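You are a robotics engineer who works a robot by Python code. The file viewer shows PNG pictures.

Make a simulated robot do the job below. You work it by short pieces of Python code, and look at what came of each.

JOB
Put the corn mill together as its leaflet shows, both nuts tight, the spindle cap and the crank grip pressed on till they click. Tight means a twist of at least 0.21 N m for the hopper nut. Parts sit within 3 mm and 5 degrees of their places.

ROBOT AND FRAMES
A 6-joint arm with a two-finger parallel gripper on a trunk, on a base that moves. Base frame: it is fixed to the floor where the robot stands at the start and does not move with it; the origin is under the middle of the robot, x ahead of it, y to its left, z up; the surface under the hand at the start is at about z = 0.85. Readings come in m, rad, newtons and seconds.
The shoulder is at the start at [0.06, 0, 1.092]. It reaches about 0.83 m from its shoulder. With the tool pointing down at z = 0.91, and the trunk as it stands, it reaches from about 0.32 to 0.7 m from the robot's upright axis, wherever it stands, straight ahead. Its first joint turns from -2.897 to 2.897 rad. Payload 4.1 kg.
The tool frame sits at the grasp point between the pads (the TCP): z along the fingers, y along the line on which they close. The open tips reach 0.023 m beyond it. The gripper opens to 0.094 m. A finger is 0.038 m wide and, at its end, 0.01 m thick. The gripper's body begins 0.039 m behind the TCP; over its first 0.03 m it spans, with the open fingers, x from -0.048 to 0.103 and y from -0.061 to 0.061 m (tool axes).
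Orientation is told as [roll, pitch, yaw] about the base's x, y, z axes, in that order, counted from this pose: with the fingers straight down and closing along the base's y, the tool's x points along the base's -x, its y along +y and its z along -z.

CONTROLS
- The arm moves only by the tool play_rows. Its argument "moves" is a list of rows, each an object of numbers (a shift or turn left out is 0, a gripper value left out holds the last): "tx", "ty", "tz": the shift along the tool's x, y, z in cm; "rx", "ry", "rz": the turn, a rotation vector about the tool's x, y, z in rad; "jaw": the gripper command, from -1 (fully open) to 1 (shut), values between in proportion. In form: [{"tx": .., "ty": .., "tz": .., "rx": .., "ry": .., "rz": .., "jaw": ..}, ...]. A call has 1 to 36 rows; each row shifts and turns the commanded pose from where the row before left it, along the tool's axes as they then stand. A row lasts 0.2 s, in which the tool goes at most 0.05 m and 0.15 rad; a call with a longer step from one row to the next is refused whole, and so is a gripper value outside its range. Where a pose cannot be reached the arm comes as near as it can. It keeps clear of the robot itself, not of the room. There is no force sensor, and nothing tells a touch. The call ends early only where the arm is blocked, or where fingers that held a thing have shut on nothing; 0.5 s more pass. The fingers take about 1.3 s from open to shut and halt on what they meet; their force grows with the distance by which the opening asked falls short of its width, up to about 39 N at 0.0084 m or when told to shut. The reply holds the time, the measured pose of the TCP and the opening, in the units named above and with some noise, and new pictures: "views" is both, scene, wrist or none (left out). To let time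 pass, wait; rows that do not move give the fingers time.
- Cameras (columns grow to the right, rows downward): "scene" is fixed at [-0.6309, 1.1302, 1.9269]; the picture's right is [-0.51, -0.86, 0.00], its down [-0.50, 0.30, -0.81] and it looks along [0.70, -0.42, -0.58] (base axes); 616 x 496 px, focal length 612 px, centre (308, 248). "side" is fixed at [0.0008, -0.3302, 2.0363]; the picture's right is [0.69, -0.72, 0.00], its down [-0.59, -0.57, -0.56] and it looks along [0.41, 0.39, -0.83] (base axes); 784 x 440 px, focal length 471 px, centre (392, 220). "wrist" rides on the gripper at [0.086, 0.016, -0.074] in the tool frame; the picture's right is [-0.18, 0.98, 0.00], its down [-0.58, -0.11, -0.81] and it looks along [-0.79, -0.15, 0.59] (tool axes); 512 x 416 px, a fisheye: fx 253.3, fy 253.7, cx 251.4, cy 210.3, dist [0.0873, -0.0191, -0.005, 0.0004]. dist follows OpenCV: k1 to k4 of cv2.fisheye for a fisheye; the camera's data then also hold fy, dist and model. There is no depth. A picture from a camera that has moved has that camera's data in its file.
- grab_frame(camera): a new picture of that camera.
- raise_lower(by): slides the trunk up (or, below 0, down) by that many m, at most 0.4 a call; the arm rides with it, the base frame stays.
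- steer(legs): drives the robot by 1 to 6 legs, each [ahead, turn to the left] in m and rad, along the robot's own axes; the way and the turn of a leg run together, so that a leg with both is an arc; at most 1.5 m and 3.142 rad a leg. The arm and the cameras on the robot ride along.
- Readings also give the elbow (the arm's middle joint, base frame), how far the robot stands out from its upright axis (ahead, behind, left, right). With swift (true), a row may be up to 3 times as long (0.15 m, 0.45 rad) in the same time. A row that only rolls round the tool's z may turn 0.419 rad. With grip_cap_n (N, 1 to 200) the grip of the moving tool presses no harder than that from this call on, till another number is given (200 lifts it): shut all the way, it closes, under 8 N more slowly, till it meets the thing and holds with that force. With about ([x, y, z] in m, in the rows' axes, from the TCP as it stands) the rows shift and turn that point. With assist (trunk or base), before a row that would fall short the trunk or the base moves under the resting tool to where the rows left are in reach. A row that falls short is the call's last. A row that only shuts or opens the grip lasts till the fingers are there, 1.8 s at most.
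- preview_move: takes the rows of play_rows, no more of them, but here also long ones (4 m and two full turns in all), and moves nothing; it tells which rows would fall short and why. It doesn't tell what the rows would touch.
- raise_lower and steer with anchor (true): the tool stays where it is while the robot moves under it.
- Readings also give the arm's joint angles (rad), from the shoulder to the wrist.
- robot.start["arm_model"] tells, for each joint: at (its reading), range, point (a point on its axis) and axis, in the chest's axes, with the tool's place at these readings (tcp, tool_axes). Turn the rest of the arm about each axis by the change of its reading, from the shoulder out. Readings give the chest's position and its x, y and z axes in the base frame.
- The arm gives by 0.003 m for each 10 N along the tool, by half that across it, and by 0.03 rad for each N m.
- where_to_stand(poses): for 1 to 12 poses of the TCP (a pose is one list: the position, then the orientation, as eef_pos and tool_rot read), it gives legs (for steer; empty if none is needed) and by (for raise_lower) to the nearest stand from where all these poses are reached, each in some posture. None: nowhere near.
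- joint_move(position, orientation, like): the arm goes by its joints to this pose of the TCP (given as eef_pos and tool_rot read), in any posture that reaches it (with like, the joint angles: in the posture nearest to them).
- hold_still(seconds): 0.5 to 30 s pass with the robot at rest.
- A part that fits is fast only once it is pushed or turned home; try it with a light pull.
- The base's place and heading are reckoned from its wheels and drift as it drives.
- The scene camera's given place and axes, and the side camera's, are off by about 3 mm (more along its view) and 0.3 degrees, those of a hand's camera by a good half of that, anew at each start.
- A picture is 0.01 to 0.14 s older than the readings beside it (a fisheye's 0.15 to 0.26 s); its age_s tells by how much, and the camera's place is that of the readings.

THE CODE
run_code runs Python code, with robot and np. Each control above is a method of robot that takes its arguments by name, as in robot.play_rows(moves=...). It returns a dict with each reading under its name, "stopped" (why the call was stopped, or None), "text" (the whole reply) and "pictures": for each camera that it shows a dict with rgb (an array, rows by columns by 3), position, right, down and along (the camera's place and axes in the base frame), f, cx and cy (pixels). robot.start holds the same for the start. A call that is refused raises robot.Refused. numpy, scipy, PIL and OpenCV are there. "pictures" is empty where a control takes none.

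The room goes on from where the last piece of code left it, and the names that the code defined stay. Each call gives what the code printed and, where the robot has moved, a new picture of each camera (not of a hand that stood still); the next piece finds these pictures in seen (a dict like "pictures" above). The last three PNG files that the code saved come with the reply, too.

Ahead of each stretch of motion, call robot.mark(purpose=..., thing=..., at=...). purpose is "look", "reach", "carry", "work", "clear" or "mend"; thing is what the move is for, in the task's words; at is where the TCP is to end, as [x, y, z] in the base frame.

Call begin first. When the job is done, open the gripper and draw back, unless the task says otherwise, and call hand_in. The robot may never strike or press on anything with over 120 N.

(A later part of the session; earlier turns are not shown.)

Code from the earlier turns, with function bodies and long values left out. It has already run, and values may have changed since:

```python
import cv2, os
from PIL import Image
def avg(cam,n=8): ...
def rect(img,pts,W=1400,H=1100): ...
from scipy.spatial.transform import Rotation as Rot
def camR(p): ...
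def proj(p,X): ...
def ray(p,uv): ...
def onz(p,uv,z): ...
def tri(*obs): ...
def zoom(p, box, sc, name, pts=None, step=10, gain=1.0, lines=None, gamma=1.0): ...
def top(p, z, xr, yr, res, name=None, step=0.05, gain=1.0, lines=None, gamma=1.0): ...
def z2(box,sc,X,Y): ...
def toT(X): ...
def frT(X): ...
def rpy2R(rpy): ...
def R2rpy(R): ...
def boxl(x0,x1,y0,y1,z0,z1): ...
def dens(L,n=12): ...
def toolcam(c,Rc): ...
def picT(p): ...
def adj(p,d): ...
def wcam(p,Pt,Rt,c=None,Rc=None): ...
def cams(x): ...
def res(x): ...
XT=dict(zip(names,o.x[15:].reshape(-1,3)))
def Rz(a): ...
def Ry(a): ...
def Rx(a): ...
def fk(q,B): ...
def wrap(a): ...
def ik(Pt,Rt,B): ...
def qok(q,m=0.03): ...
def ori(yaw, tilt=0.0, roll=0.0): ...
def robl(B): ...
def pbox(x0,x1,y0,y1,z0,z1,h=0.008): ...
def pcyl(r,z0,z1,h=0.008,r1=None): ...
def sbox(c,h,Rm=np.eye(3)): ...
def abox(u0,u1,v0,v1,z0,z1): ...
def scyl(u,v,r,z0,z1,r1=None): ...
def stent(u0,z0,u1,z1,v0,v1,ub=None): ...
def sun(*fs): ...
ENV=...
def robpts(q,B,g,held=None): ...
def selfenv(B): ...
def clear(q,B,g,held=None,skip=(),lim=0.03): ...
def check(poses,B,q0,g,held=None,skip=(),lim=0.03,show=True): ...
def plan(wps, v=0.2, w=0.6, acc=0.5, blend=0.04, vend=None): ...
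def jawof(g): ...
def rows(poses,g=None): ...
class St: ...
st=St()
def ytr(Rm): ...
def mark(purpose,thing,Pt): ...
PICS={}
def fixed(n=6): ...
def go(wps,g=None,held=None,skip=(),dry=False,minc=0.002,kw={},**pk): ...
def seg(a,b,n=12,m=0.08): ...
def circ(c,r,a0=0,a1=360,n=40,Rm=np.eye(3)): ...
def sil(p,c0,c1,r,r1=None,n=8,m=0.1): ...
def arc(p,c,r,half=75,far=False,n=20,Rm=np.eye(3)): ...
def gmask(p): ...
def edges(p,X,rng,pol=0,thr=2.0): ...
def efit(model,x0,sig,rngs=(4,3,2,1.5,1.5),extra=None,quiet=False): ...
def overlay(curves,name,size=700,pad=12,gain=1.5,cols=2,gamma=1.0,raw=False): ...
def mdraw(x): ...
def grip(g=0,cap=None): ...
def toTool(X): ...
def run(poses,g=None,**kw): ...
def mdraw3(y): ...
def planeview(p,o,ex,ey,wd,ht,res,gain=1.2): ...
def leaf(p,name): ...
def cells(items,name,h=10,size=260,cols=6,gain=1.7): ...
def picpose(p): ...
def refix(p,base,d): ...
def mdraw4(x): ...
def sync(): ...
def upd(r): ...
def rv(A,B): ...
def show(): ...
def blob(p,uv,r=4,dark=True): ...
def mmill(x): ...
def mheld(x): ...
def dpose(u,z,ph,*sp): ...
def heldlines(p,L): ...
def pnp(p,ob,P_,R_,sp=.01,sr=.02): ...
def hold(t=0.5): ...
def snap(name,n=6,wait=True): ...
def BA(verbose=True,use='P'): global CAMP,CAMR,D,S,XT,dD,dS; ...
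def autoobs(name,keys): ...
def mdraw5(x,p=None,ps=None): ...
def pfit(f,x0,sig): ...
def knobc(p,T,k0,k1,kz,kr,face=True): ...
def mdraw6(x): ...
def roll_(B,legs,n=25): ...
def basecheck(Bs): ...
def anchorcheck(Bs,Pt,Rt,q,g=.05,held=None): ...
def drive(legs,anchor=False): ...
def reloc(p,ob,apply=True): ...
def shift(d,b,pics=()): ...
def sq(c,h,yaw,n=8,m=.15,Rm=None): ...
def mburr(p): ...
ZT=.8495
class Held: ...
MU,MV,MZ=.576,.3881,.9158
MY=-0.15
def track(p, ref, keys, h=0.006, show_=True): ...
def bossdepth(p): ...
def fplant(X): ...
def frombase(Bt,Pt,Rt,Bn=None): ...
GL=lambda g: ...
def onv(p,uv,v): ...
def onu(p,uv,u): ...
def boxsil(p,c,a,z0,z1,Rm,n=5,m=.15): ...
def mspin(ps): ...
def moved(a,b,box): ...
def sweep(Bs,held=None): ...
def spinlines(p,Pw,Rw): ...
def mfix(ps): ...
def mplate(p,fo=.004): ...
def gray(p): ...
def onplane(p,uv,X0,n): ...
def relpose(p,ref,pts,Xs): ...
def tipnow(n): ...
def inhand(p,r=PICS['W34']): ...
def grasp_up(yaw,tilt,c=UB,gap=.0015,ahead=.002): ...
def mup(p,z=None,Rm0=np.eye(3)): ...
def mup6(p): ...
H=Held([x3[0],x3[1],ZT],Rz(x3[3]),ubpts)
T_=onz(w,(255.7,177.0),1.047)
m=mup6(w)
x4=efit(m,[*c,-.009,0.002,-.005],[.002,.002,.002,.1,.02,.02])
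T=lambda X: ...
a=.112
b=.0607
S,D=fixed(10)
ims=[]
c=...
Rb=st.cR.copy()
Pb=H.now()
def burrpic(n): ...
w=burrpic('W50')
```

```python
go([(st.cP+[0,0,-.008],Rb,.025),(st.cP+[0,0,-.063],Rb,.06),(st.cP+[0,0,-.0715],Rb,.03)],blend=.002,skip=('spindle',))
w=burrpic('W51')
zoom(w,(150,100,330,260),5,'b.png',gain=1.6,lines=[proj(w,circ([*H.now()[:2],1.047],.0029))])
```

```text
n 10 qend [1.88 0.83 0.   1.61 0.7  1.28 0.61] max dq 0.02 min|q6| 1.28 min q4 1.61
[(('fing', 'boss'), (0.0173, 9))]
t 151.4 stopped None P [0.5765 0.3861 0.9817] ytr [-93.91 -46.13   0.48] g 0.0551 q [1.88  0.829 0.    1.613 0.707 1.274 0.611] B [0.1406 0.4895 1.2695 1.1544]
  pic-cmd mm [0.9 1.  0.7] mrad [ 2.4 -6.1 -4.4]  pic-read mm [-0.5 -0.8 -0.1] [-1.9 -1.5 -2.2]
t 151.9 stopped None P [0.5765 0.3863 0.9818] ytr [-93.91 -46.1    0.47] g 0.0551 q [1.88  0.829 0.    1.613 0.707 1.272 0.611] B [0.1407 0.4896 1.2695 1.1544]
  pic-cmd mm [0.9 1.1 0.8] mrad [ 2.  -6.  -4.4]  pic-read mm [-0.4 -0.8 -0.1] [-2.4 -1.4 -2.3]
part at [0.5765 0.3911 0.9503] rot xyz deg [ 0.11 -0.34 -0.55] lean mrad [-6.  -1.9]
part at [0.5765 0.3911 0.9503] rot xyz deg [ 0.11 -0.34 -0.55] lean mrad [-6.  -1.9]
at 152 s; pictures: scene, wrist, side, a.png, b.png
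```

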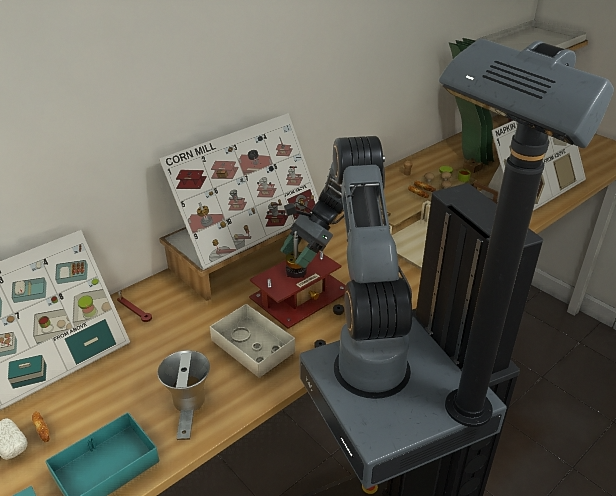

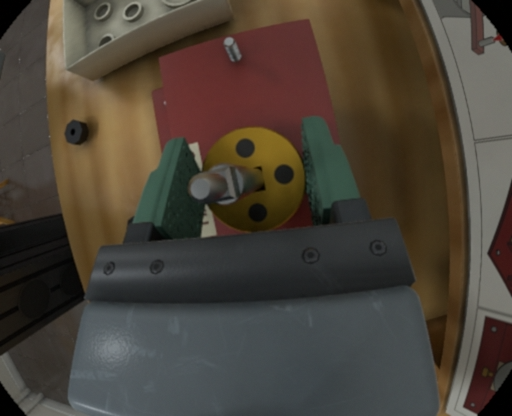

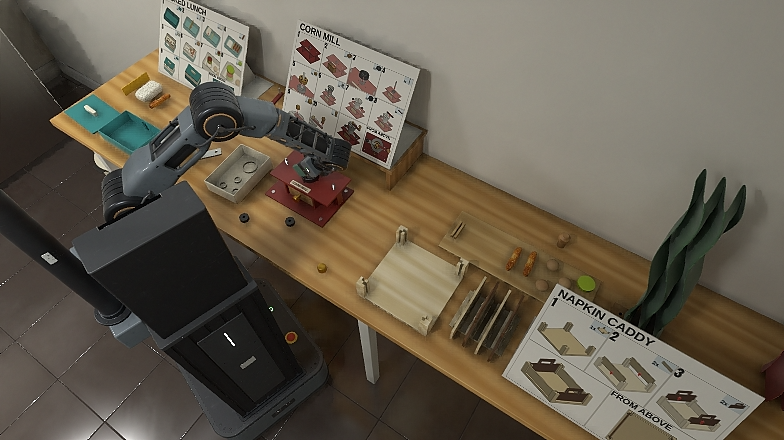

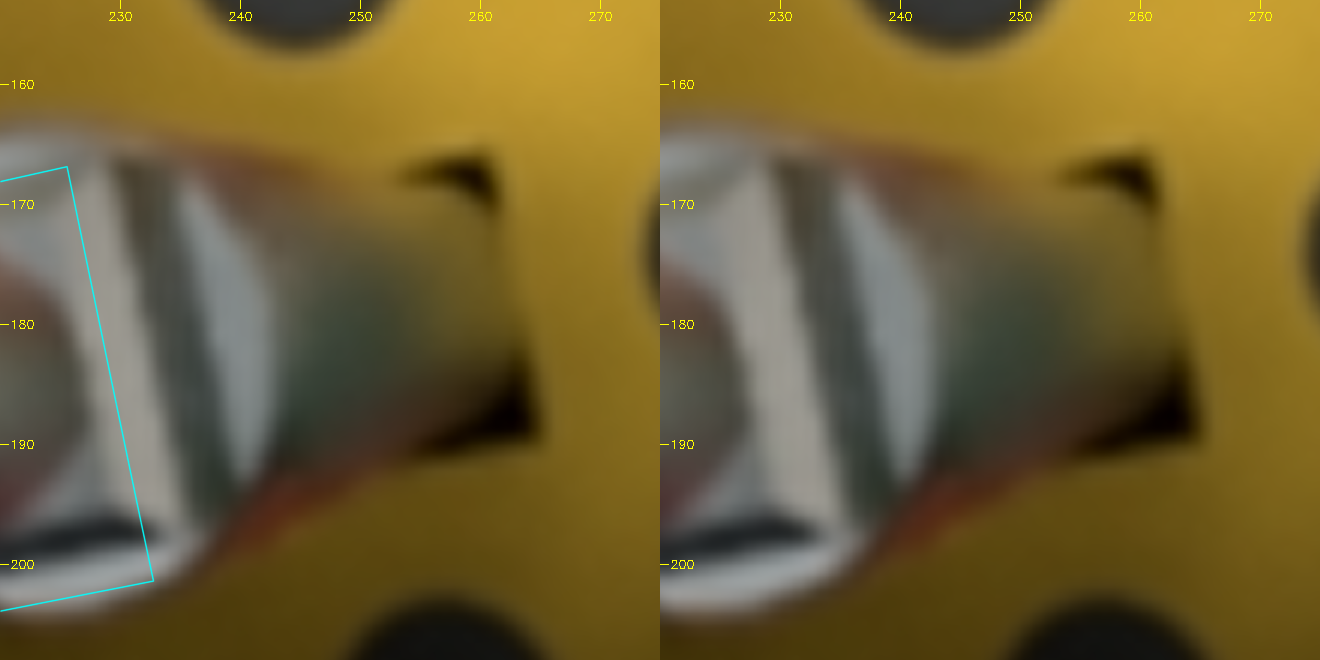

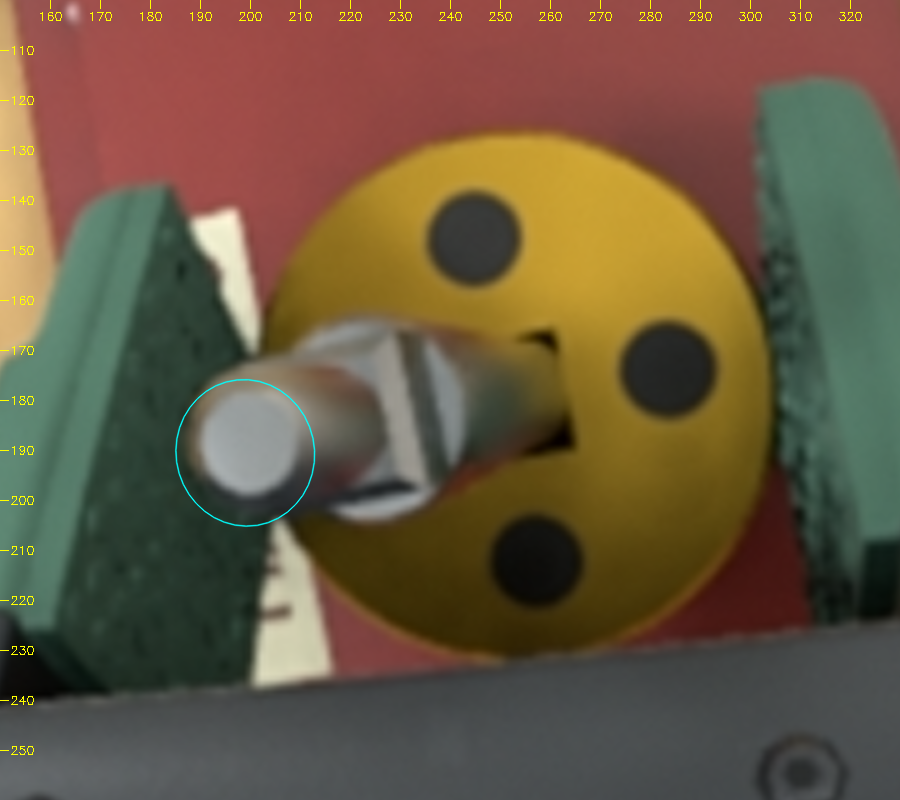

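```python
go([(st.cP+[.0002,.0002,-.008],Rb,.018)],skip=('spindle',)); Pb=H.now()
if (st.P-st.cP)[2]<.003:
    go([(st.cP+[0,0,-.0125],Rb,.025)],skip=('spindle','boss'))
w=burrpic('W52')
zoom(w,(130,100,330,260),5,'b.png',gain=1.6,lines=[proj(w,circ([*H.now()[:2],1.047],.0029))])
```

```text
n 4 qend [1.88 0.85 0.   1.6  0.7  1.27 0.61] max dq 0.01 min|q6| 1.27 min q4 1.6
[(('fing', 'boss'), (0.0093, 3)), (('fing', 'mill'), (0.0268, 3))]
t 152.8 stopped None P [0.5771 0.386  0.9728] ytr [-93.91 -46.14   0.42] g 0.0551 q [1.88  0.848 0.    1.607 0.71  1.262 0.6  ] B [0.1407 0.4895 1.2695 1.1544]
  pic-cmd mm [ 1.2  0.7 -0.2] mrad [ 2.7 -5.4 -3.6]  pic-read mm [ 0.  -1.6 -0.1] [-1.7 -0.8 -1.5]
part at [0.577  0.3909 0.9413] rot xyz deg [ 0.16 -0.31 -0.51] lean mrad [-5.4 -2.7]
n 4 qend [1.88 0.88 0.   1.6  0.7  1.25 0.59] max dq 0.01 min|q6| 1.25 min q4 1.6
[(('fing', 'mill'), (0.0143, 3)), (('bodyC', 'studs'), (0.0257, 3)), (('fing', 'drawer'), (0.0278, 3))]
t 153.7 stopped None P [0.5762 0.3859 0.9672] ytr [-93.72 -46.29   0.5 ] g 0.0551 q [1.88  0.869 0.    1.597 0.712 1.258 0.593] B [0.1394 0.4904 1.2695 1.155 ]
  pic-cmd mm [0.4 0.5 6.7] mrad [ 5.2 -6.5 -1.4]  pic-read mm [-0.9 -1.1 -0.6] [-1.1 -0.4  0.2]
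t 154.2 stopped None P [0.576  0.3857 0.9671] ytr [-93.98 -46.3    0.56] g 0.0552 q [1.881 0.867 0.    1.6   0.716 1.257 0.593] B [0.1393 0.4905 1.2695 1.1547]
  pic-cmd mm [0.2 0.4 6.7] mrad [ 5.4 -7.3 -6.6]  pic-read mm [-1.  -1.1 -0.6] [-2.9 -1.  -0.1]
part at [0.576  0.3906 0.9357] rot xyz deg [ 0.31 -0.42 -0.68] lean mrad [-7.3 -5.3]
part at [0.576  0.3906 0.9357] rot xyz deg [ 0.31 -0.42 -0.68] lean mrad [-7.3 -5.3]
at 154 s; pictures: scene, wrist, side, a.png, b.png
```

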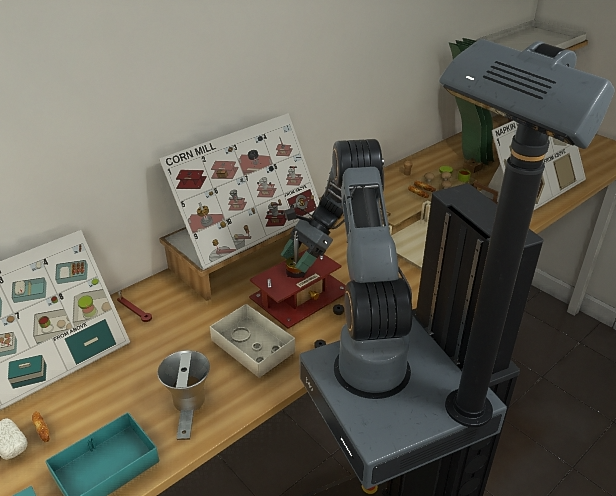

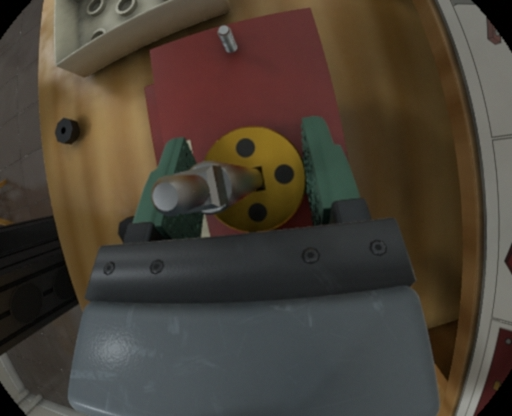

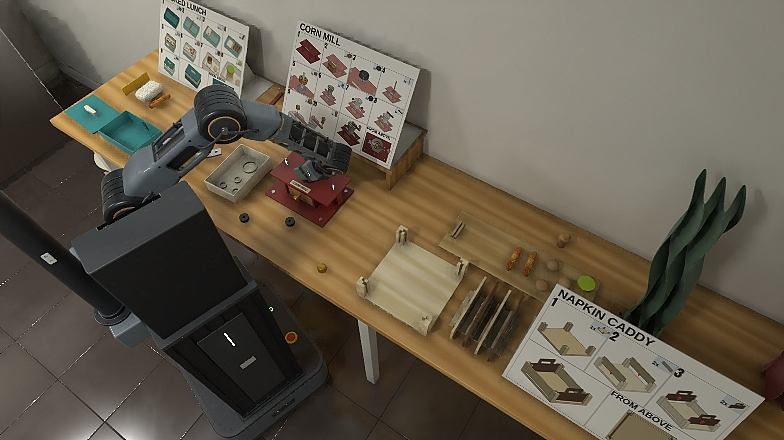

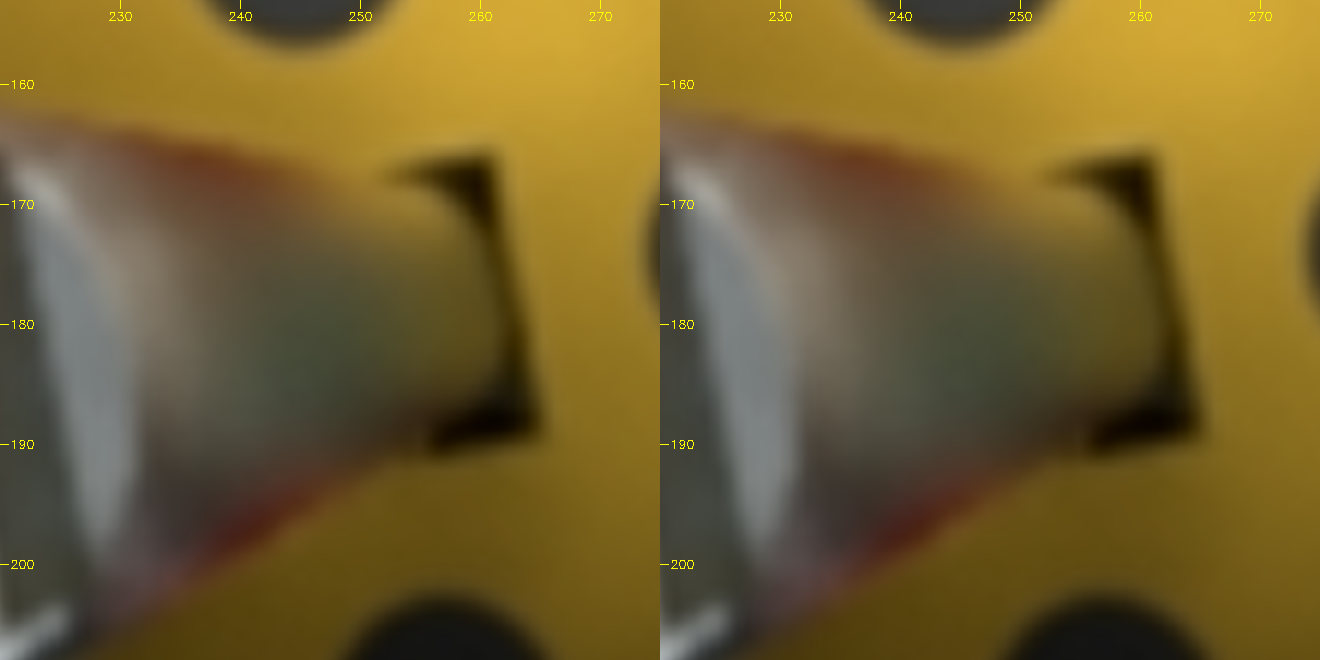

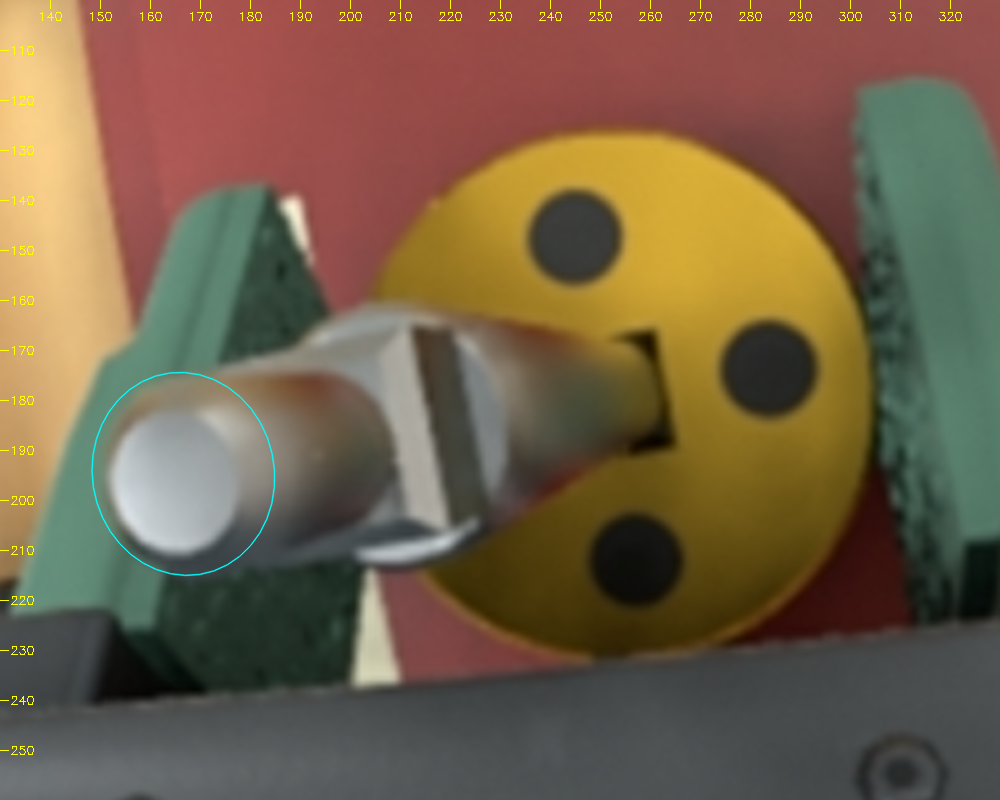

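```python
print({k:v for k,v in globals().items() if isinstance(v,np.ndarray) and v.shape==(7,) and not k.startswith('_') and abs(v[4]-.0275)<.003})
for k in ['boss','hF','hL','hR','studL','studR','top_bl','top_br','top_fr','labFL','labFR','sFL']: print(k,XT[k])
def mpl2(p):
    def m(d):
        q=wcam(p,p['P']+d[:3],Rot.from_rotvec(d[3:6]).as_matrix()@p['R']); q['mask']=gmask(p); a=.112;b=.0607
        L=[seg(T((-b,a,0)),T((b,a,0)),30),seg(T((b,a,0)),T((b,.04,0)),20),seg(T((-b,a,0)),T((-b,.03,0)),20)]
        return [(q,l) for l in L]
    return m
for k in ['W48','W49','W50','W51','W52']:
    m=mpl2(PICS[k]); d=efit(m,[0,-.002,0,0,0,0],[.003,.003,.004,.003,.003,.01]); print(k,PICS[k]['position'][2])
overlay(m(d),'a.png')
print([(k,np.round(p['P'],3).tolist(),p['g']) for k,p in PICS.items() if 'P' in p and k[0]=='W'][14:30])
```

```text
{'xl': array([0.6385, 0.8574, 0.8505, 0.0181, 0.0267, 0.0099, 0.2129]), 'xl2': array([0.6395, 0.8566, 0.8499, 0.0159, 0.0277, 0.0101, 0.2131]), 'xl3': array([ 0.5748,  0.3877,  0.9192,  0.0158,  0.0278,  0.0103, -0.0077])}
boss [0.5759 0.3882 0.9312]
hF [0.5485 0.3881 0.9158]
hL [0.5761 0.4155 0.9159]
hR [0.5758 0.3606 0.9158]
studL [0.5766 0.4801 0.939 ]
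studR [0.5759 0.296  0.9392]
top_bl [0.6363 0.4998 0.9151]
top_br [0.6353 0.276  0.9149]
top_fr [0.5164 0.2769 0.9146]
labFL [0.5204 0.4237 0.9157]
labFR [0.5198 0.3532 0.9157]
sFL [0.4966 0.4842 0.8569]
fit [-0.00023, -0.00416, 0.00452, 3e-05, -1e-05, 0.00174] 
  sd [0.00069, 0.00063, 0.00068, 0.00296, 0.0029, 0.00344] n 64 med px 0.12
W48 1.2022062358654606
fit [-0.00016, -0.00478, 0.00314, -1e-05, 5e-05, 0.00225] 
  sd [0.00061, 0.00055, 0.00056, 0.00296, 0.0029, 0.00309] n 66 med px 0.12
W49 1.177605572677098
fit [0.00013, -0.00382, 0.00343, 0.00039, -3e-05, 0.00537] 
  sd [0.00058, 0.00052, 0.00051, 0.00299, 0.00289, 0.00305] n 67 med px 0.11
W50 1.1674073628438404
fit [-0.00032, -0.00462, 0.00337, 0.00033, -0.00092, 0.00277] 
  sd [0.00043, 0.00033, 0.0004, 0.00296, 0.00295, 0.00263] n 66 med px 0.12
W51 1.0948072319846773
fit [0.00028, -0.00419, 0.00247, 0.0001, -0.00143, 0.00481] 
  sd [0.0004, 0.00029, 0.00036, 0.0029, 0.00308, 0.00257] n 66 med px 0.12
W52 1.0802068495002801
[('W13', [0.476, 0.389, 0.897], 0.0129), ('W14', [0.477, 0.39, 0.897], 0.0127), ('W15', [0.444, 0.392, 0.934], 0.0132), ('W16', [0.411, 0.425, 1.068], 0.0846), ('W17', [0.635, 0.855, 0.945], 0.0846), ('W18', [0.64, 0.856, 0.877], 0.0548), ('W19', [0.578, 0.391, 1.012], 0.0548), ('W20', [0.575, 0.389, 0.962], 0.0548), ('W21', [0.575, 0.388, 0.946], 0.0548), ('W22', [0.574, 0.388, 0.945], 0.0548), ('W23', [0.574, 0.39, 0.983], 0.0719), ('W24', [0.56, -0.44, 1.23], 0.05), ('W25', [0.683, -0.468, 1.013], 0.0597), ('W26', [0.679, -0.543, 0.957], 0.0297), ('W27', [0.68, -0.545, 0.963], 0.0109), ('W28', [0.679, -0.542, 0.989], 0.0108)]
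at 154 s; pictures: a.png
```

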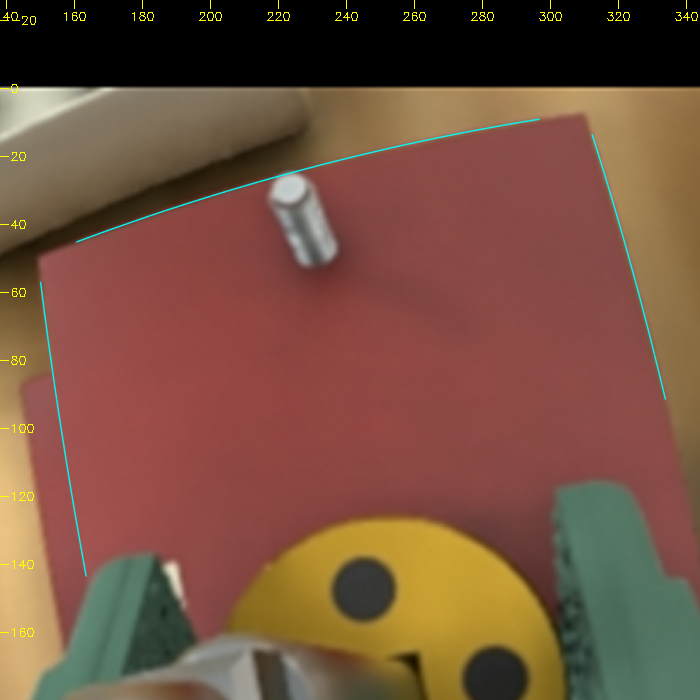

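```python
ims=[]
for k,p in PICS.items():
    if k[0]!='W' or 'P' not in p: continue
    n=int(k[1:]) if k[1:].isdigit() else 0
    if n>31: continue
    X=np.array([MU,MV,.925]); c=proj(p,X)[0]; d=np.linalg.norm(X-p['position'])
    if 15<c[0]<500 and 5<c[1]<400 and d<.4 and gmask(p)[int(c[1]),int(c[0])]==0:
        h=int(.045/d*270); im=cv2.resize(zoom(p,(c[0]-h,c[1]-h,c[0]+h,c[1]+h),400/(2*h),None,gain=2.,step=1000),(400,400)); cv2.putText(im,k,(10,30),0,1,(0,255,0),2); ims.append(im); print(k,round(d,3),np.round(p['position'],3))
while len(ims)%4: ims.append(ims[0]*0)
Image.fromarray(np.vstack([np.hstack(ims[i:i+4]) for i in range(0,len(ims),4)])).save('a.png')
```

```text
W7 0.257 [0.368 0.288 1.037]
W9 0.153 [0.467 0.301 0.986]
W10 0.152 [0.467 0.302 0.987]
W11 0.163 [0.453 0.301 0.988]
W12 0.184 [0.43  0.3   0.993]
W13 0.152 [0.459 0.303 0.971]
W14 0.15 [0.461 0.304 0.971]
W15 0.194 [0.421 0.308 1.008]
W19 0.182 [0.492 0.407 1.086]
W20 0.142 [0.49  0.407 1.036]
W21 0.13 [0.489 0.405 1.02 ]
W22 0.13 [0.489 0.405 1.019]
W23 0.159 [0.489 0.407 1.057]
at 154 s; pictures: a.png
```

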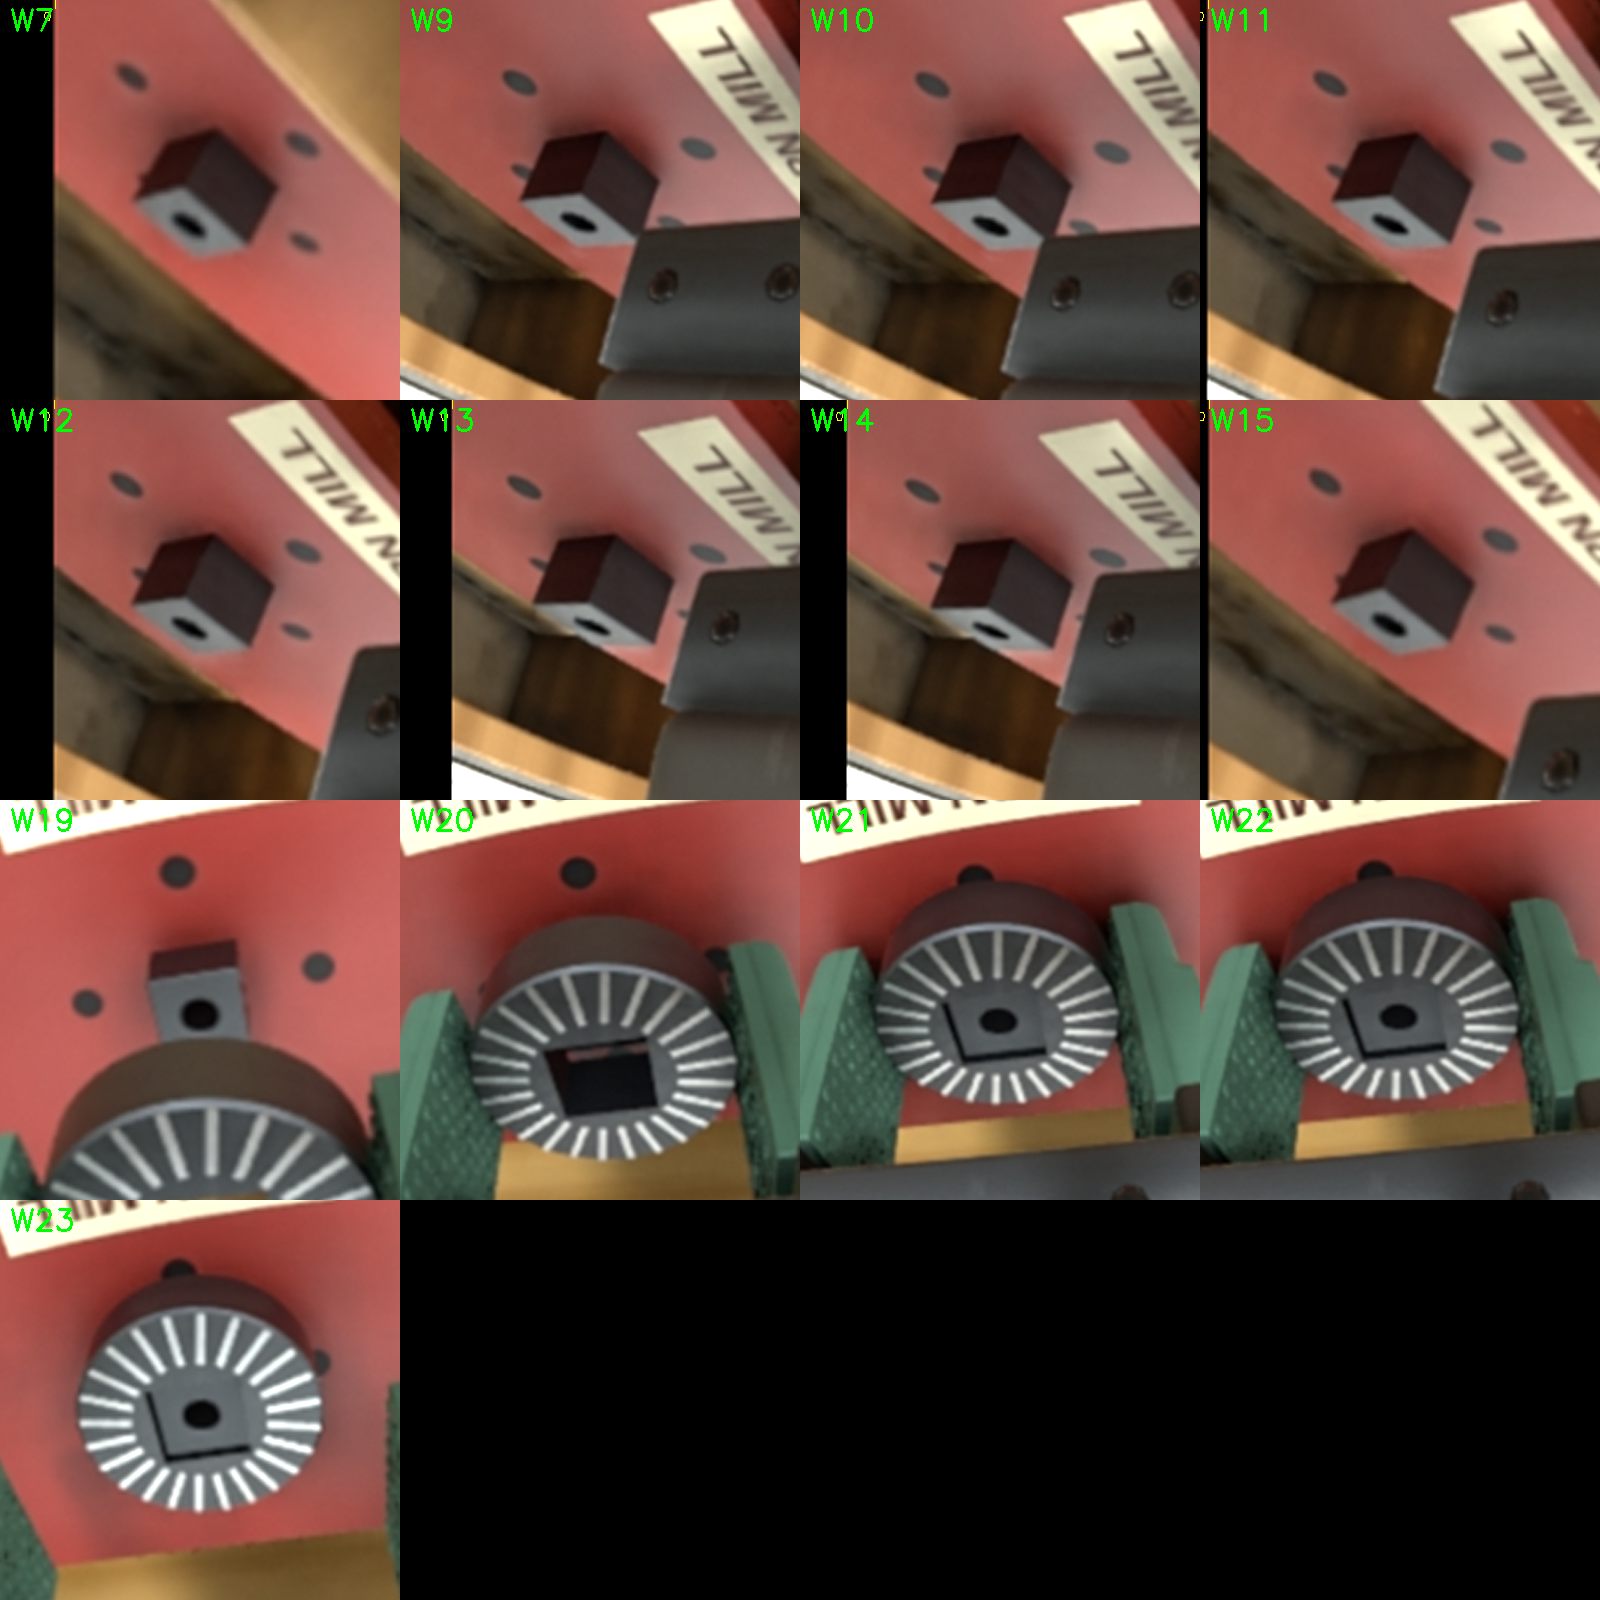

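```python
def mboss(ps):
    def m(x):
        c=[]
        for i,p in enumerate(ps):
            d=x[4+6*i:10+6*i]; q=wcam(p,p['P']+d[:3],Rot.from_rotvec(d[3:6]).as_matrix()@p['R']); q['mask']=gmask(p); h,a,rd,R=x[:4]
            L=[circ(T((-R,0,0)),rd,n=14),circ(T((0,-R,0)),rd,n=14),circ(T((0,R,0)),rd,n=14)]+sq(T((0,0,h)),a,0)+[seg(T((-a,-a,0)),T((a,-a,0)),8,.15),seg(T((-a,-a,0)),T((-a,a,0)),8,.15),seg(T((a,-a,0)),T((a,-a,h)),8,.15),seg(T((-a,a,0)),T((-a,a,h)),8,.15)]
            c+=[(q,l) for l in L]
        return c
    return m
ps=[PICS[k] for k in ('W11','W12','W15')]
m=mboss(ps); xb=efit(m,[.016,.01,.0035,.0275]+[0]*18,[.003,.001,.001,.00005]+[.003,.003,.003,.003,.003,.003]*3)
overlay(m(xb),'a.png',size=500,cols=3,gain=2)
def mlb(p):
    def m(x):
        d=x[3:]; q=wcam(p,p['P']+d[:3],Rot.from_rotvec(d[3:6]).as_matrix()@p['R']); q['mask']=gmask(p); R=.0275; rd=xb[2]
        L=[circ(T((-R,0,0)),rd,110,250,8),seg(XT['labBR'],XT['labBL'],20),seg(XT['labFR'],XT['labBR']),seg(XT['labFL'],XT['labBL']),seg(XT['labFR'],XT['labFL'],20),arc(q,T((0,0,x[0])),.0276,60,False,30),arc(q,T((0,0,x[1])),.0276,80,True,30),arc(q,T((0,0,x[1])),.0276,60,False,30),circ(T((0,0,x[2])),.0042,n=16),seg(T((.06,-.06,0)),T((.06,.06,0)),20)]
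        return [(q,l) for l in L]
    return m
m=mlb(PICS['W23']); xx=efit(m,[0,.0174,.0155]+[0]*6,[.003]*9); overlay(m(xx),'b.png',gain=2,size=900)
```

```text
fit [0.01537, 0.00984, 0.00369, 0.0275, -0.0001, -0.00055, 0.00072, -0.00438, 0.00095, 0.0003, -0.00054, 0.00029, -0.00013, -0.00207, 0.00176, -0.00038, 0.00061, -0.00014, -0.0004, -0.00321, 0.00269, 0.00031] 
  sd [7e-05, 4e-05, 4e-05, 5e-05, 0.00042, 0.00038, 0.00039, 0.00265, 0.00255, 0.00255, 0.00052, 0.00045, 0.00049, 0.00242, 0.00284, 0.00256, 0.00056, 0.00045, 0.0006, 0.00283, 0.00342, 0.00257] n 318 med px 0.13
fit [0.00095, 0.01764, 0.01558, -0.00047, -0.0002, 0.00121, 0.00068, 0.00193, 0.00066] 
  sd [0.00023, 0.00018, 0.00025, 0.00012, 0.00017, 0.00017, 0.00263, 0.00191, 0.00165] n 191 med px 0.25
at 154 s; pictures: a.png, b.png
```

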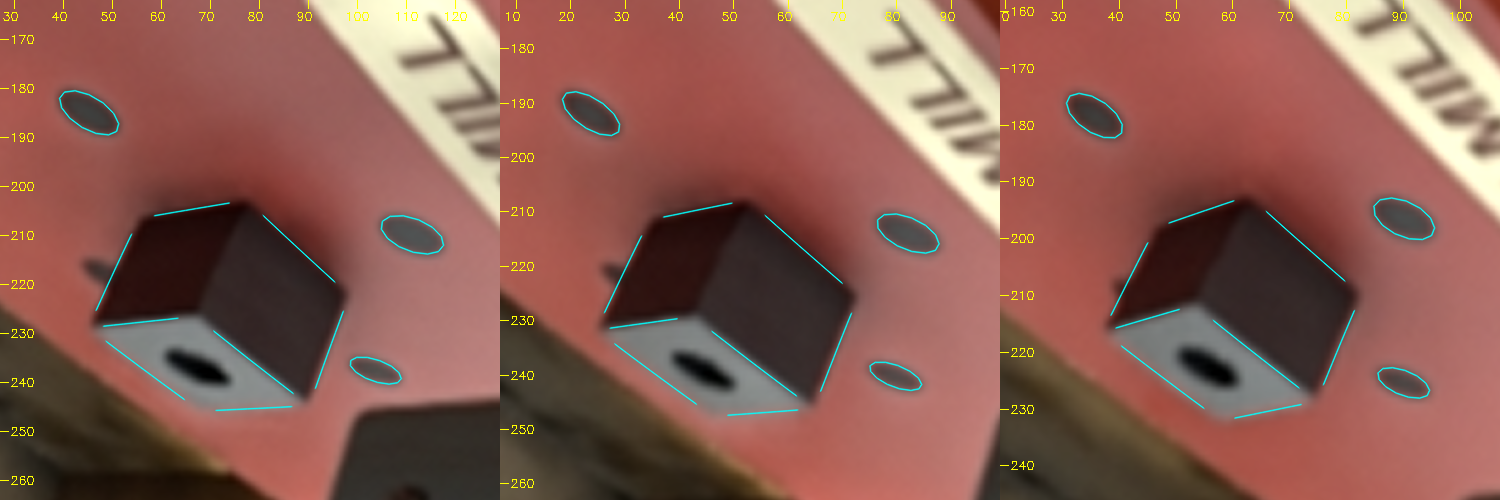

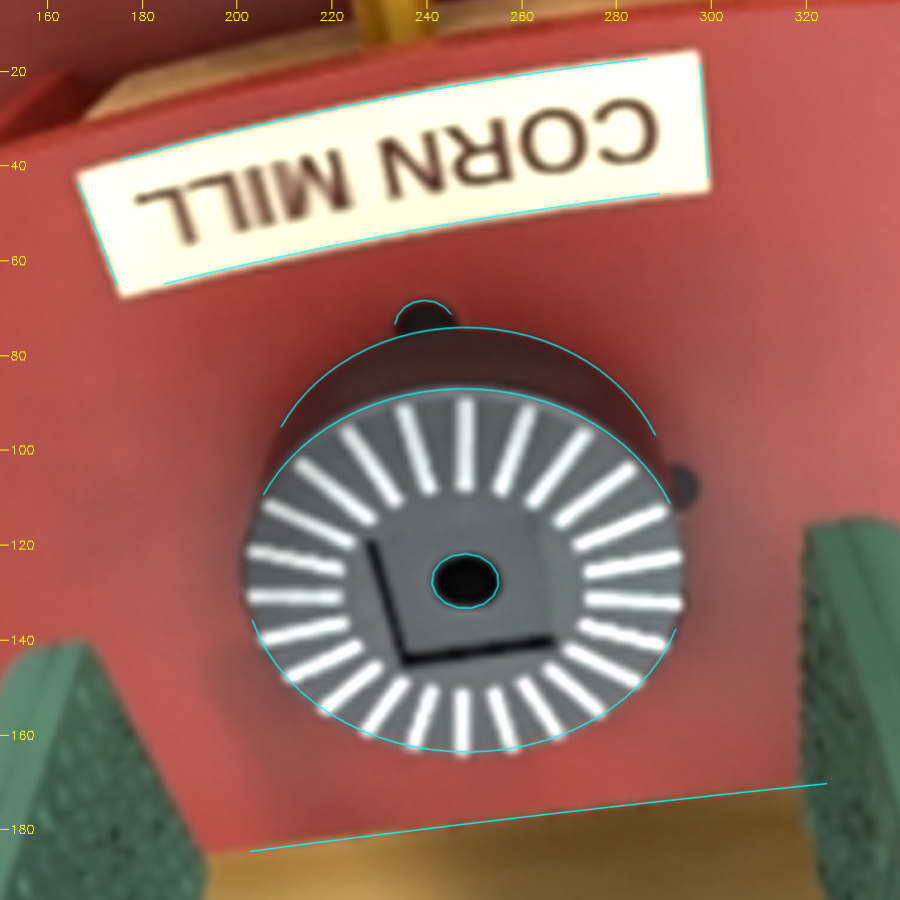

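```python
ENV['boss']=scyl(MU,MV,.0278,.915,.95)
shift(np.array([-.0004,-.003,0]),st.P*[1,1,0])
HC=np.array([.4499,.818,.9453]); HY=-39.1
def grasp_h(c,yaw,tilt=-30): R=ori(yaw,tilt); return np.array(c)-R@[-.003,0,.006],R
Pg,Rg=grasp_h(HC,HY); print(Pg)
check([(Pg,Rg)],st.B,st.q,.045,skip=())
for z in (1.16,1.012): check([grasp_h([MU,MV,z],-90)],st.B,st.q,.022)
c0=(st.cP.copy(),st.cR.copy()); st.cP=c0[0]+[0,0,.006]
wp=[(st.cP+[0,-.008,.135],st.cR,.15),([.53,.6,1.12],ori(-66,-36),.25),(Pg+[0,0,.055],Rg,.22)]
ps=go(wp,g=([0,.35,.8,1],[.07,.07,.045,.045]),dry=True,blend=[.025,.12],w=.6,v=.25)
st.cP,st.cR=c0
```

```text
B [0.1389 0.4875 1.2695 1.1547] P [0.5756 0.3827 0.9671]
[0.4502 0.8177 0.952 ]
n 1 qend [0.73 0.67 0.   1.95 0.68 0.85 0.68] max dq 1.15 min|q6| 0.85 min q4 1.95
[(('fing', 'hopper'), (-0.0225, 0)), (('body', 'hopper'), (0.0258, 0)), (('bodyC', 'hopper'), (0.0281, 0))]
n 1 qend [1.8  0.43 0.   1.56 0.45 1.45 0.92] max dq 0.44 min|q6| 1.45 min q4 1.56
[]
n 1 qend [1.8  0.65 0.   1.69 0.5  1.14 0.75] max dq 0.22 min|q6| 1.14 min q4 1.69
[(('fing', 'spindle'), (0.005, 0)), (('body', 'spindle'), (0.011, 0))]
n 19 qend [0.73 0.53 0.   1.96 0.62 0.95 0.78] max dq 0.12 min|q6| 0.95 min q4 1.58
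[(('fing', 'boss'), (0.007, 0)), (('body', 'spindle'), (0.0098, 0)), (('cam', 'spindle'), (0.0105, 0)), (('fing', 'mill'), (0.0203, 0)), (('fing', 'spindle'), (0.0288, 0)), (('bodyC', 'studs'), (0.0295, 0))]
at 154 s; pictures: none, as the robot has not moved
```

```python
mark('clear','upper burr',wp[0][0])
run([(st.cP,st.cR),(st.cP+[0,0,.0033],st.cR),(st.cP+[0,0,.006],st.cR)]); grip(.07)
mark('reach','hopper',Pg)
go(wp,g=([0,.35,.8,1],[.07,.07,.045,.045]),blend=[.025,.12],w=.6,v=.25)
w=snap('W53'); show(); S,D=fixed(10)
Image.fromarray(w['rgb']).resize((1024,832),Image.BICUBIC).save('a.png')
ims=[]
for p in (S,D):
    c=proj(p,[MU,MV,.975])[0]; ims.append(zoom(p,(c[0]-35,c[1]-35,c[0]+35,c[1]+35),10,None,gain=1.3))
Image.fromarray(np.hstack([cv2.resize(i,(700,700)) for i in ims])).save('c.png')
```

```text
t 154.9 stopped None P [0.5742 0.3825 0.9664] ytr [-94.36 -45.94   0.45] g 0.0552 q [1.881 0.857 0.    1.613 0.716 1.248 0.595] B [0.1402 0.4872 1.2695 1.1552]
  pic-cmd mm [-1.2  0.2 -0.1] mrad [ -1.   -5.6 -12. ]  pic-read mm [-1.4 -1.4  0.1] [-1.4 -1.2 -0.9]
t 155.8 stopped None P [0.5753 0.3831 0.9673] ytr [-94.31 -45.88   0.52] g 0.0701 q [1.88  0.855 0.    1.616 0.716 1.244 0.595] B [0.1397 0.4872 1.2695 1.1556]
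  pic-cmd mm [-0.1  0.8  0.8] mrad [ -2.   -6.2 -11.8]  pic-read mm [ 0.7 -1.   0.1] [-2.4 -1.9 -0.7]
n 19 qend [0.73 0.53 0.   1.96 0.62 0.94 0.78] max dq 0.12 min|q6| 0.94 min q4 1.59
[(('fing', 'boss'), (0.007, 0)), (('body', 'spindle'), (0.0098, 0)), (('cam', 'spindle'), (0.0105, 0)), (('fing', 'mill'), (0.0203, 0)), (('fing', 'spindle'), (0.0288, 0)), (('bodyC', 'studs'), (0.0295, 0))]
t 159.9 stopped None P [0.4518 0.8209 1.0083] ytr [-39.51 -29.76   0.11] g 0.0459 q [0.719 0.536 0.    1.944 0.62  0.948 0.796] B [0.1388 0.486  1.2695 1.155 ]
  pic-cmd mm [1.6 3.2 1.3] mrad [-1.4 -4.2 -8.1]  pic-read mm [-1.4 -1.4 -0.5] [ 0.3 -2.2 -1. ]
t 160.4 stopped None P [0.4522 0.8207 1.0084] ytr [-39.56 -29.81   0.15] g 0.0459 q [0.721 0.534 0.    1.944 0.62  0.948 0.796] B [0.139  0.486  1.2695 1.155 ]
  pic-cmd mm [2.  3.  1.4] mrad [-0.3 -4.  -9.4]  pic-read mm [-1.5 -1.3 -0.4] [ 0.6 -1.5 -1.8]
at 160 s; pictures: scene, wrist, side, a.png, c.png
```

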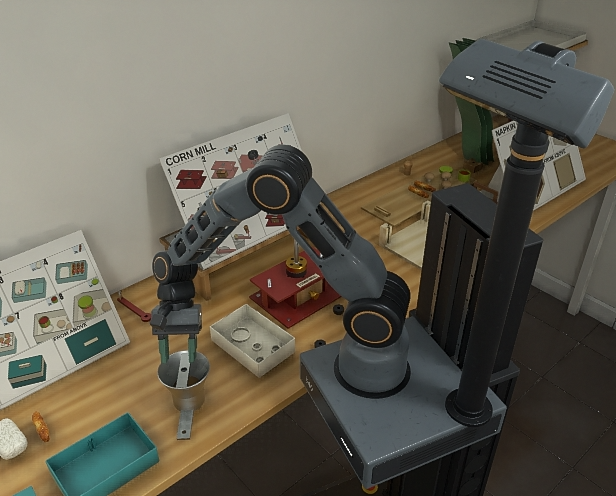

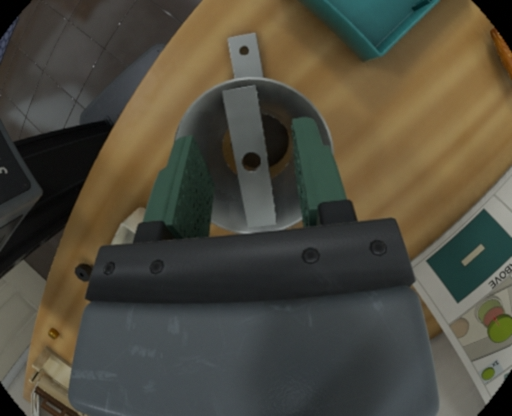

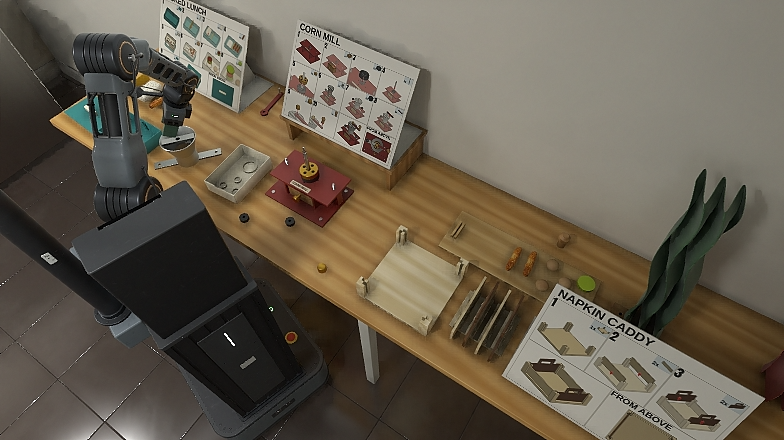

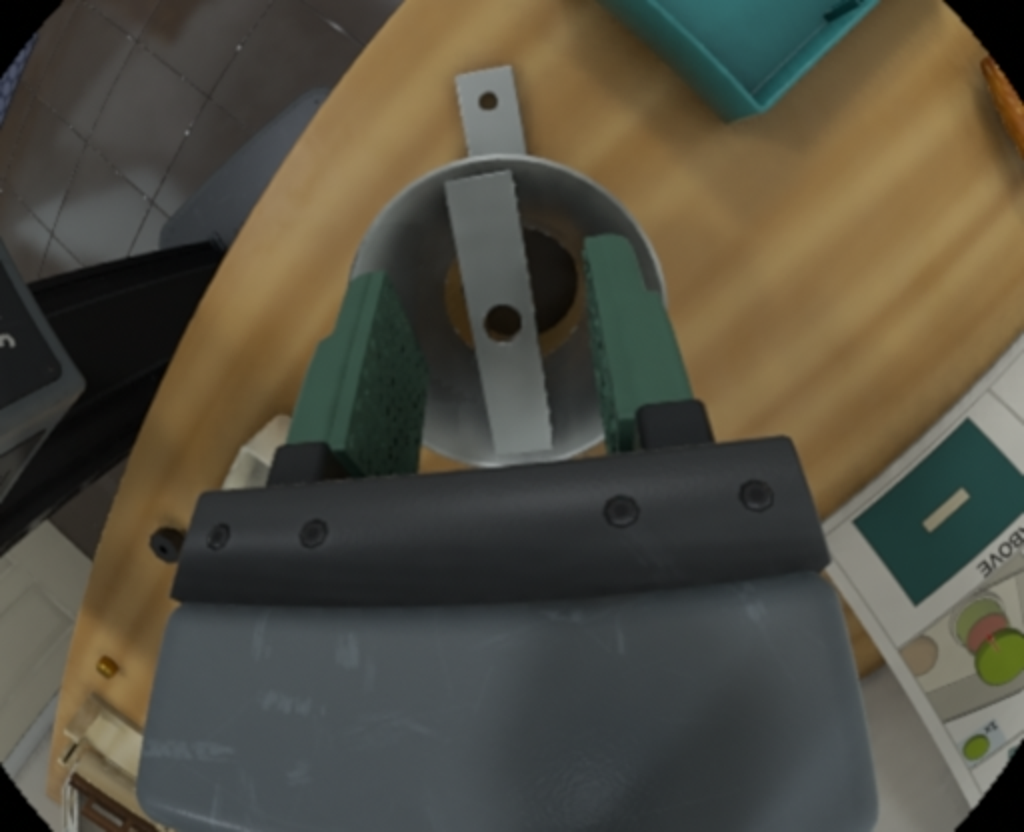

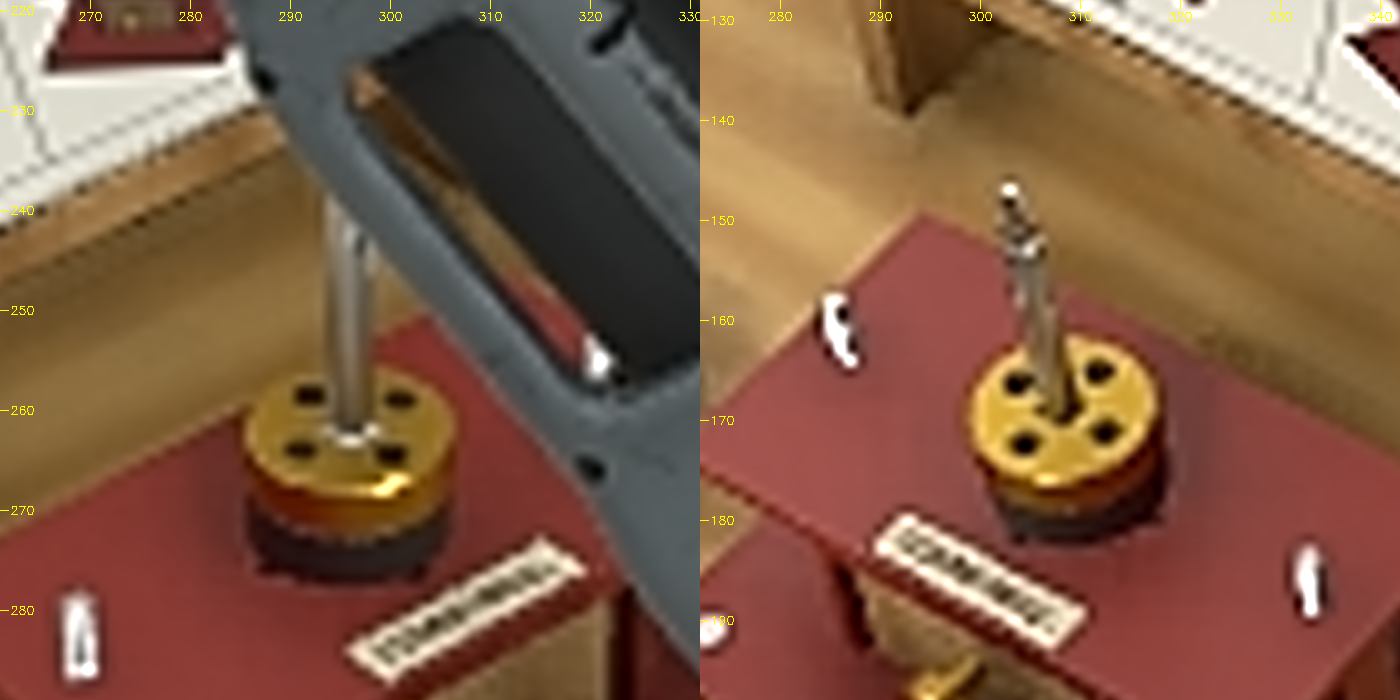

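```python
def hopl(c,Rm,x):
    zb,wb,rh,zr,rr,zf,wf,rf,lf,df,lb=x; A=lambda *X:np.array(c)+Rm@np.array(X,float)
    L=[circ(A(0,0,zb),rh,n=20,Rm=Rm),seg(A(-lb,wb,zb),A(lb,wb,zb),24),seg(A(-lb,-wb,zb),A(lb,-wb,zb),24),seg(A(-lb,-wb,zb),A(-lb,wb,zb),8),seg(A(lb,-wb,zb),A(lb,wb,zb),8),circ(A(0,0,zr),rr,n=70,Rm=Rm),circ(A(-df,0,zf),rf,n=16,Rm=Rm),seg(A(-lf,wf,zf),A(-.07,wf,zf)),seg(A(-lf,-wf,zf),A(-.07,-wf,zf)),seg(A(-lf,-wf,zf),A(-lf,wf,zf),8)]
    return L
hx=np.array([.0958,.011,.006,.0958,.055,.005,.013,.0045,.108,.092,.047])
m=lambda x:[(w,l) for l in hopl([x[0],x[1],ZT],Rz(x[2]),x[3:])]
c=onz(w,(251.3,161.3),.9453); print(c)
xh=efit(m,[c[0],c[1],np.radians(HY),*hx],[.003,.003,.03,.004,.001,.001,.006,.003,.002,.002,.001,.004,.0002,.004]); print(np.degrees(xh[2]))
overlay(m(xh),'a.png',size=900,gain=1.6,raw=True)
ims=[]
for p in (S,D):
    c=proj(p,HC-[0,0,.045])[0]; ims.append(zoom(p,(c[0]-42,c[1]-42,c[0]+42,c[1]+42),10,None,gain=1.3))
Image.fromarray(np.hstack([cv2.resize(i,(700,700)) for i in ims])).save('c.png')
```

```text
[0.45   0.8169 0.9453]
fit [0.45003, 0.81628, -0.68447, 0.09377, 0.01131, 0.00655, 0.09905, 0.05453, 0.00392, 0.01393, 0.00451, 0.10788, 0.09196, 0.05051] 
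  sd [0.00011, 0.00024, 0.00196, 0.00104, 9e-05, 0.0001, 0.00116, 0.00034, 0.00116, 0.00012, 0.00013, 0.00036, 0.0002, 0.00032] n 158 med px 0.13
-39.217217575105686
at 160 s; pictures: a.png, c.png
```

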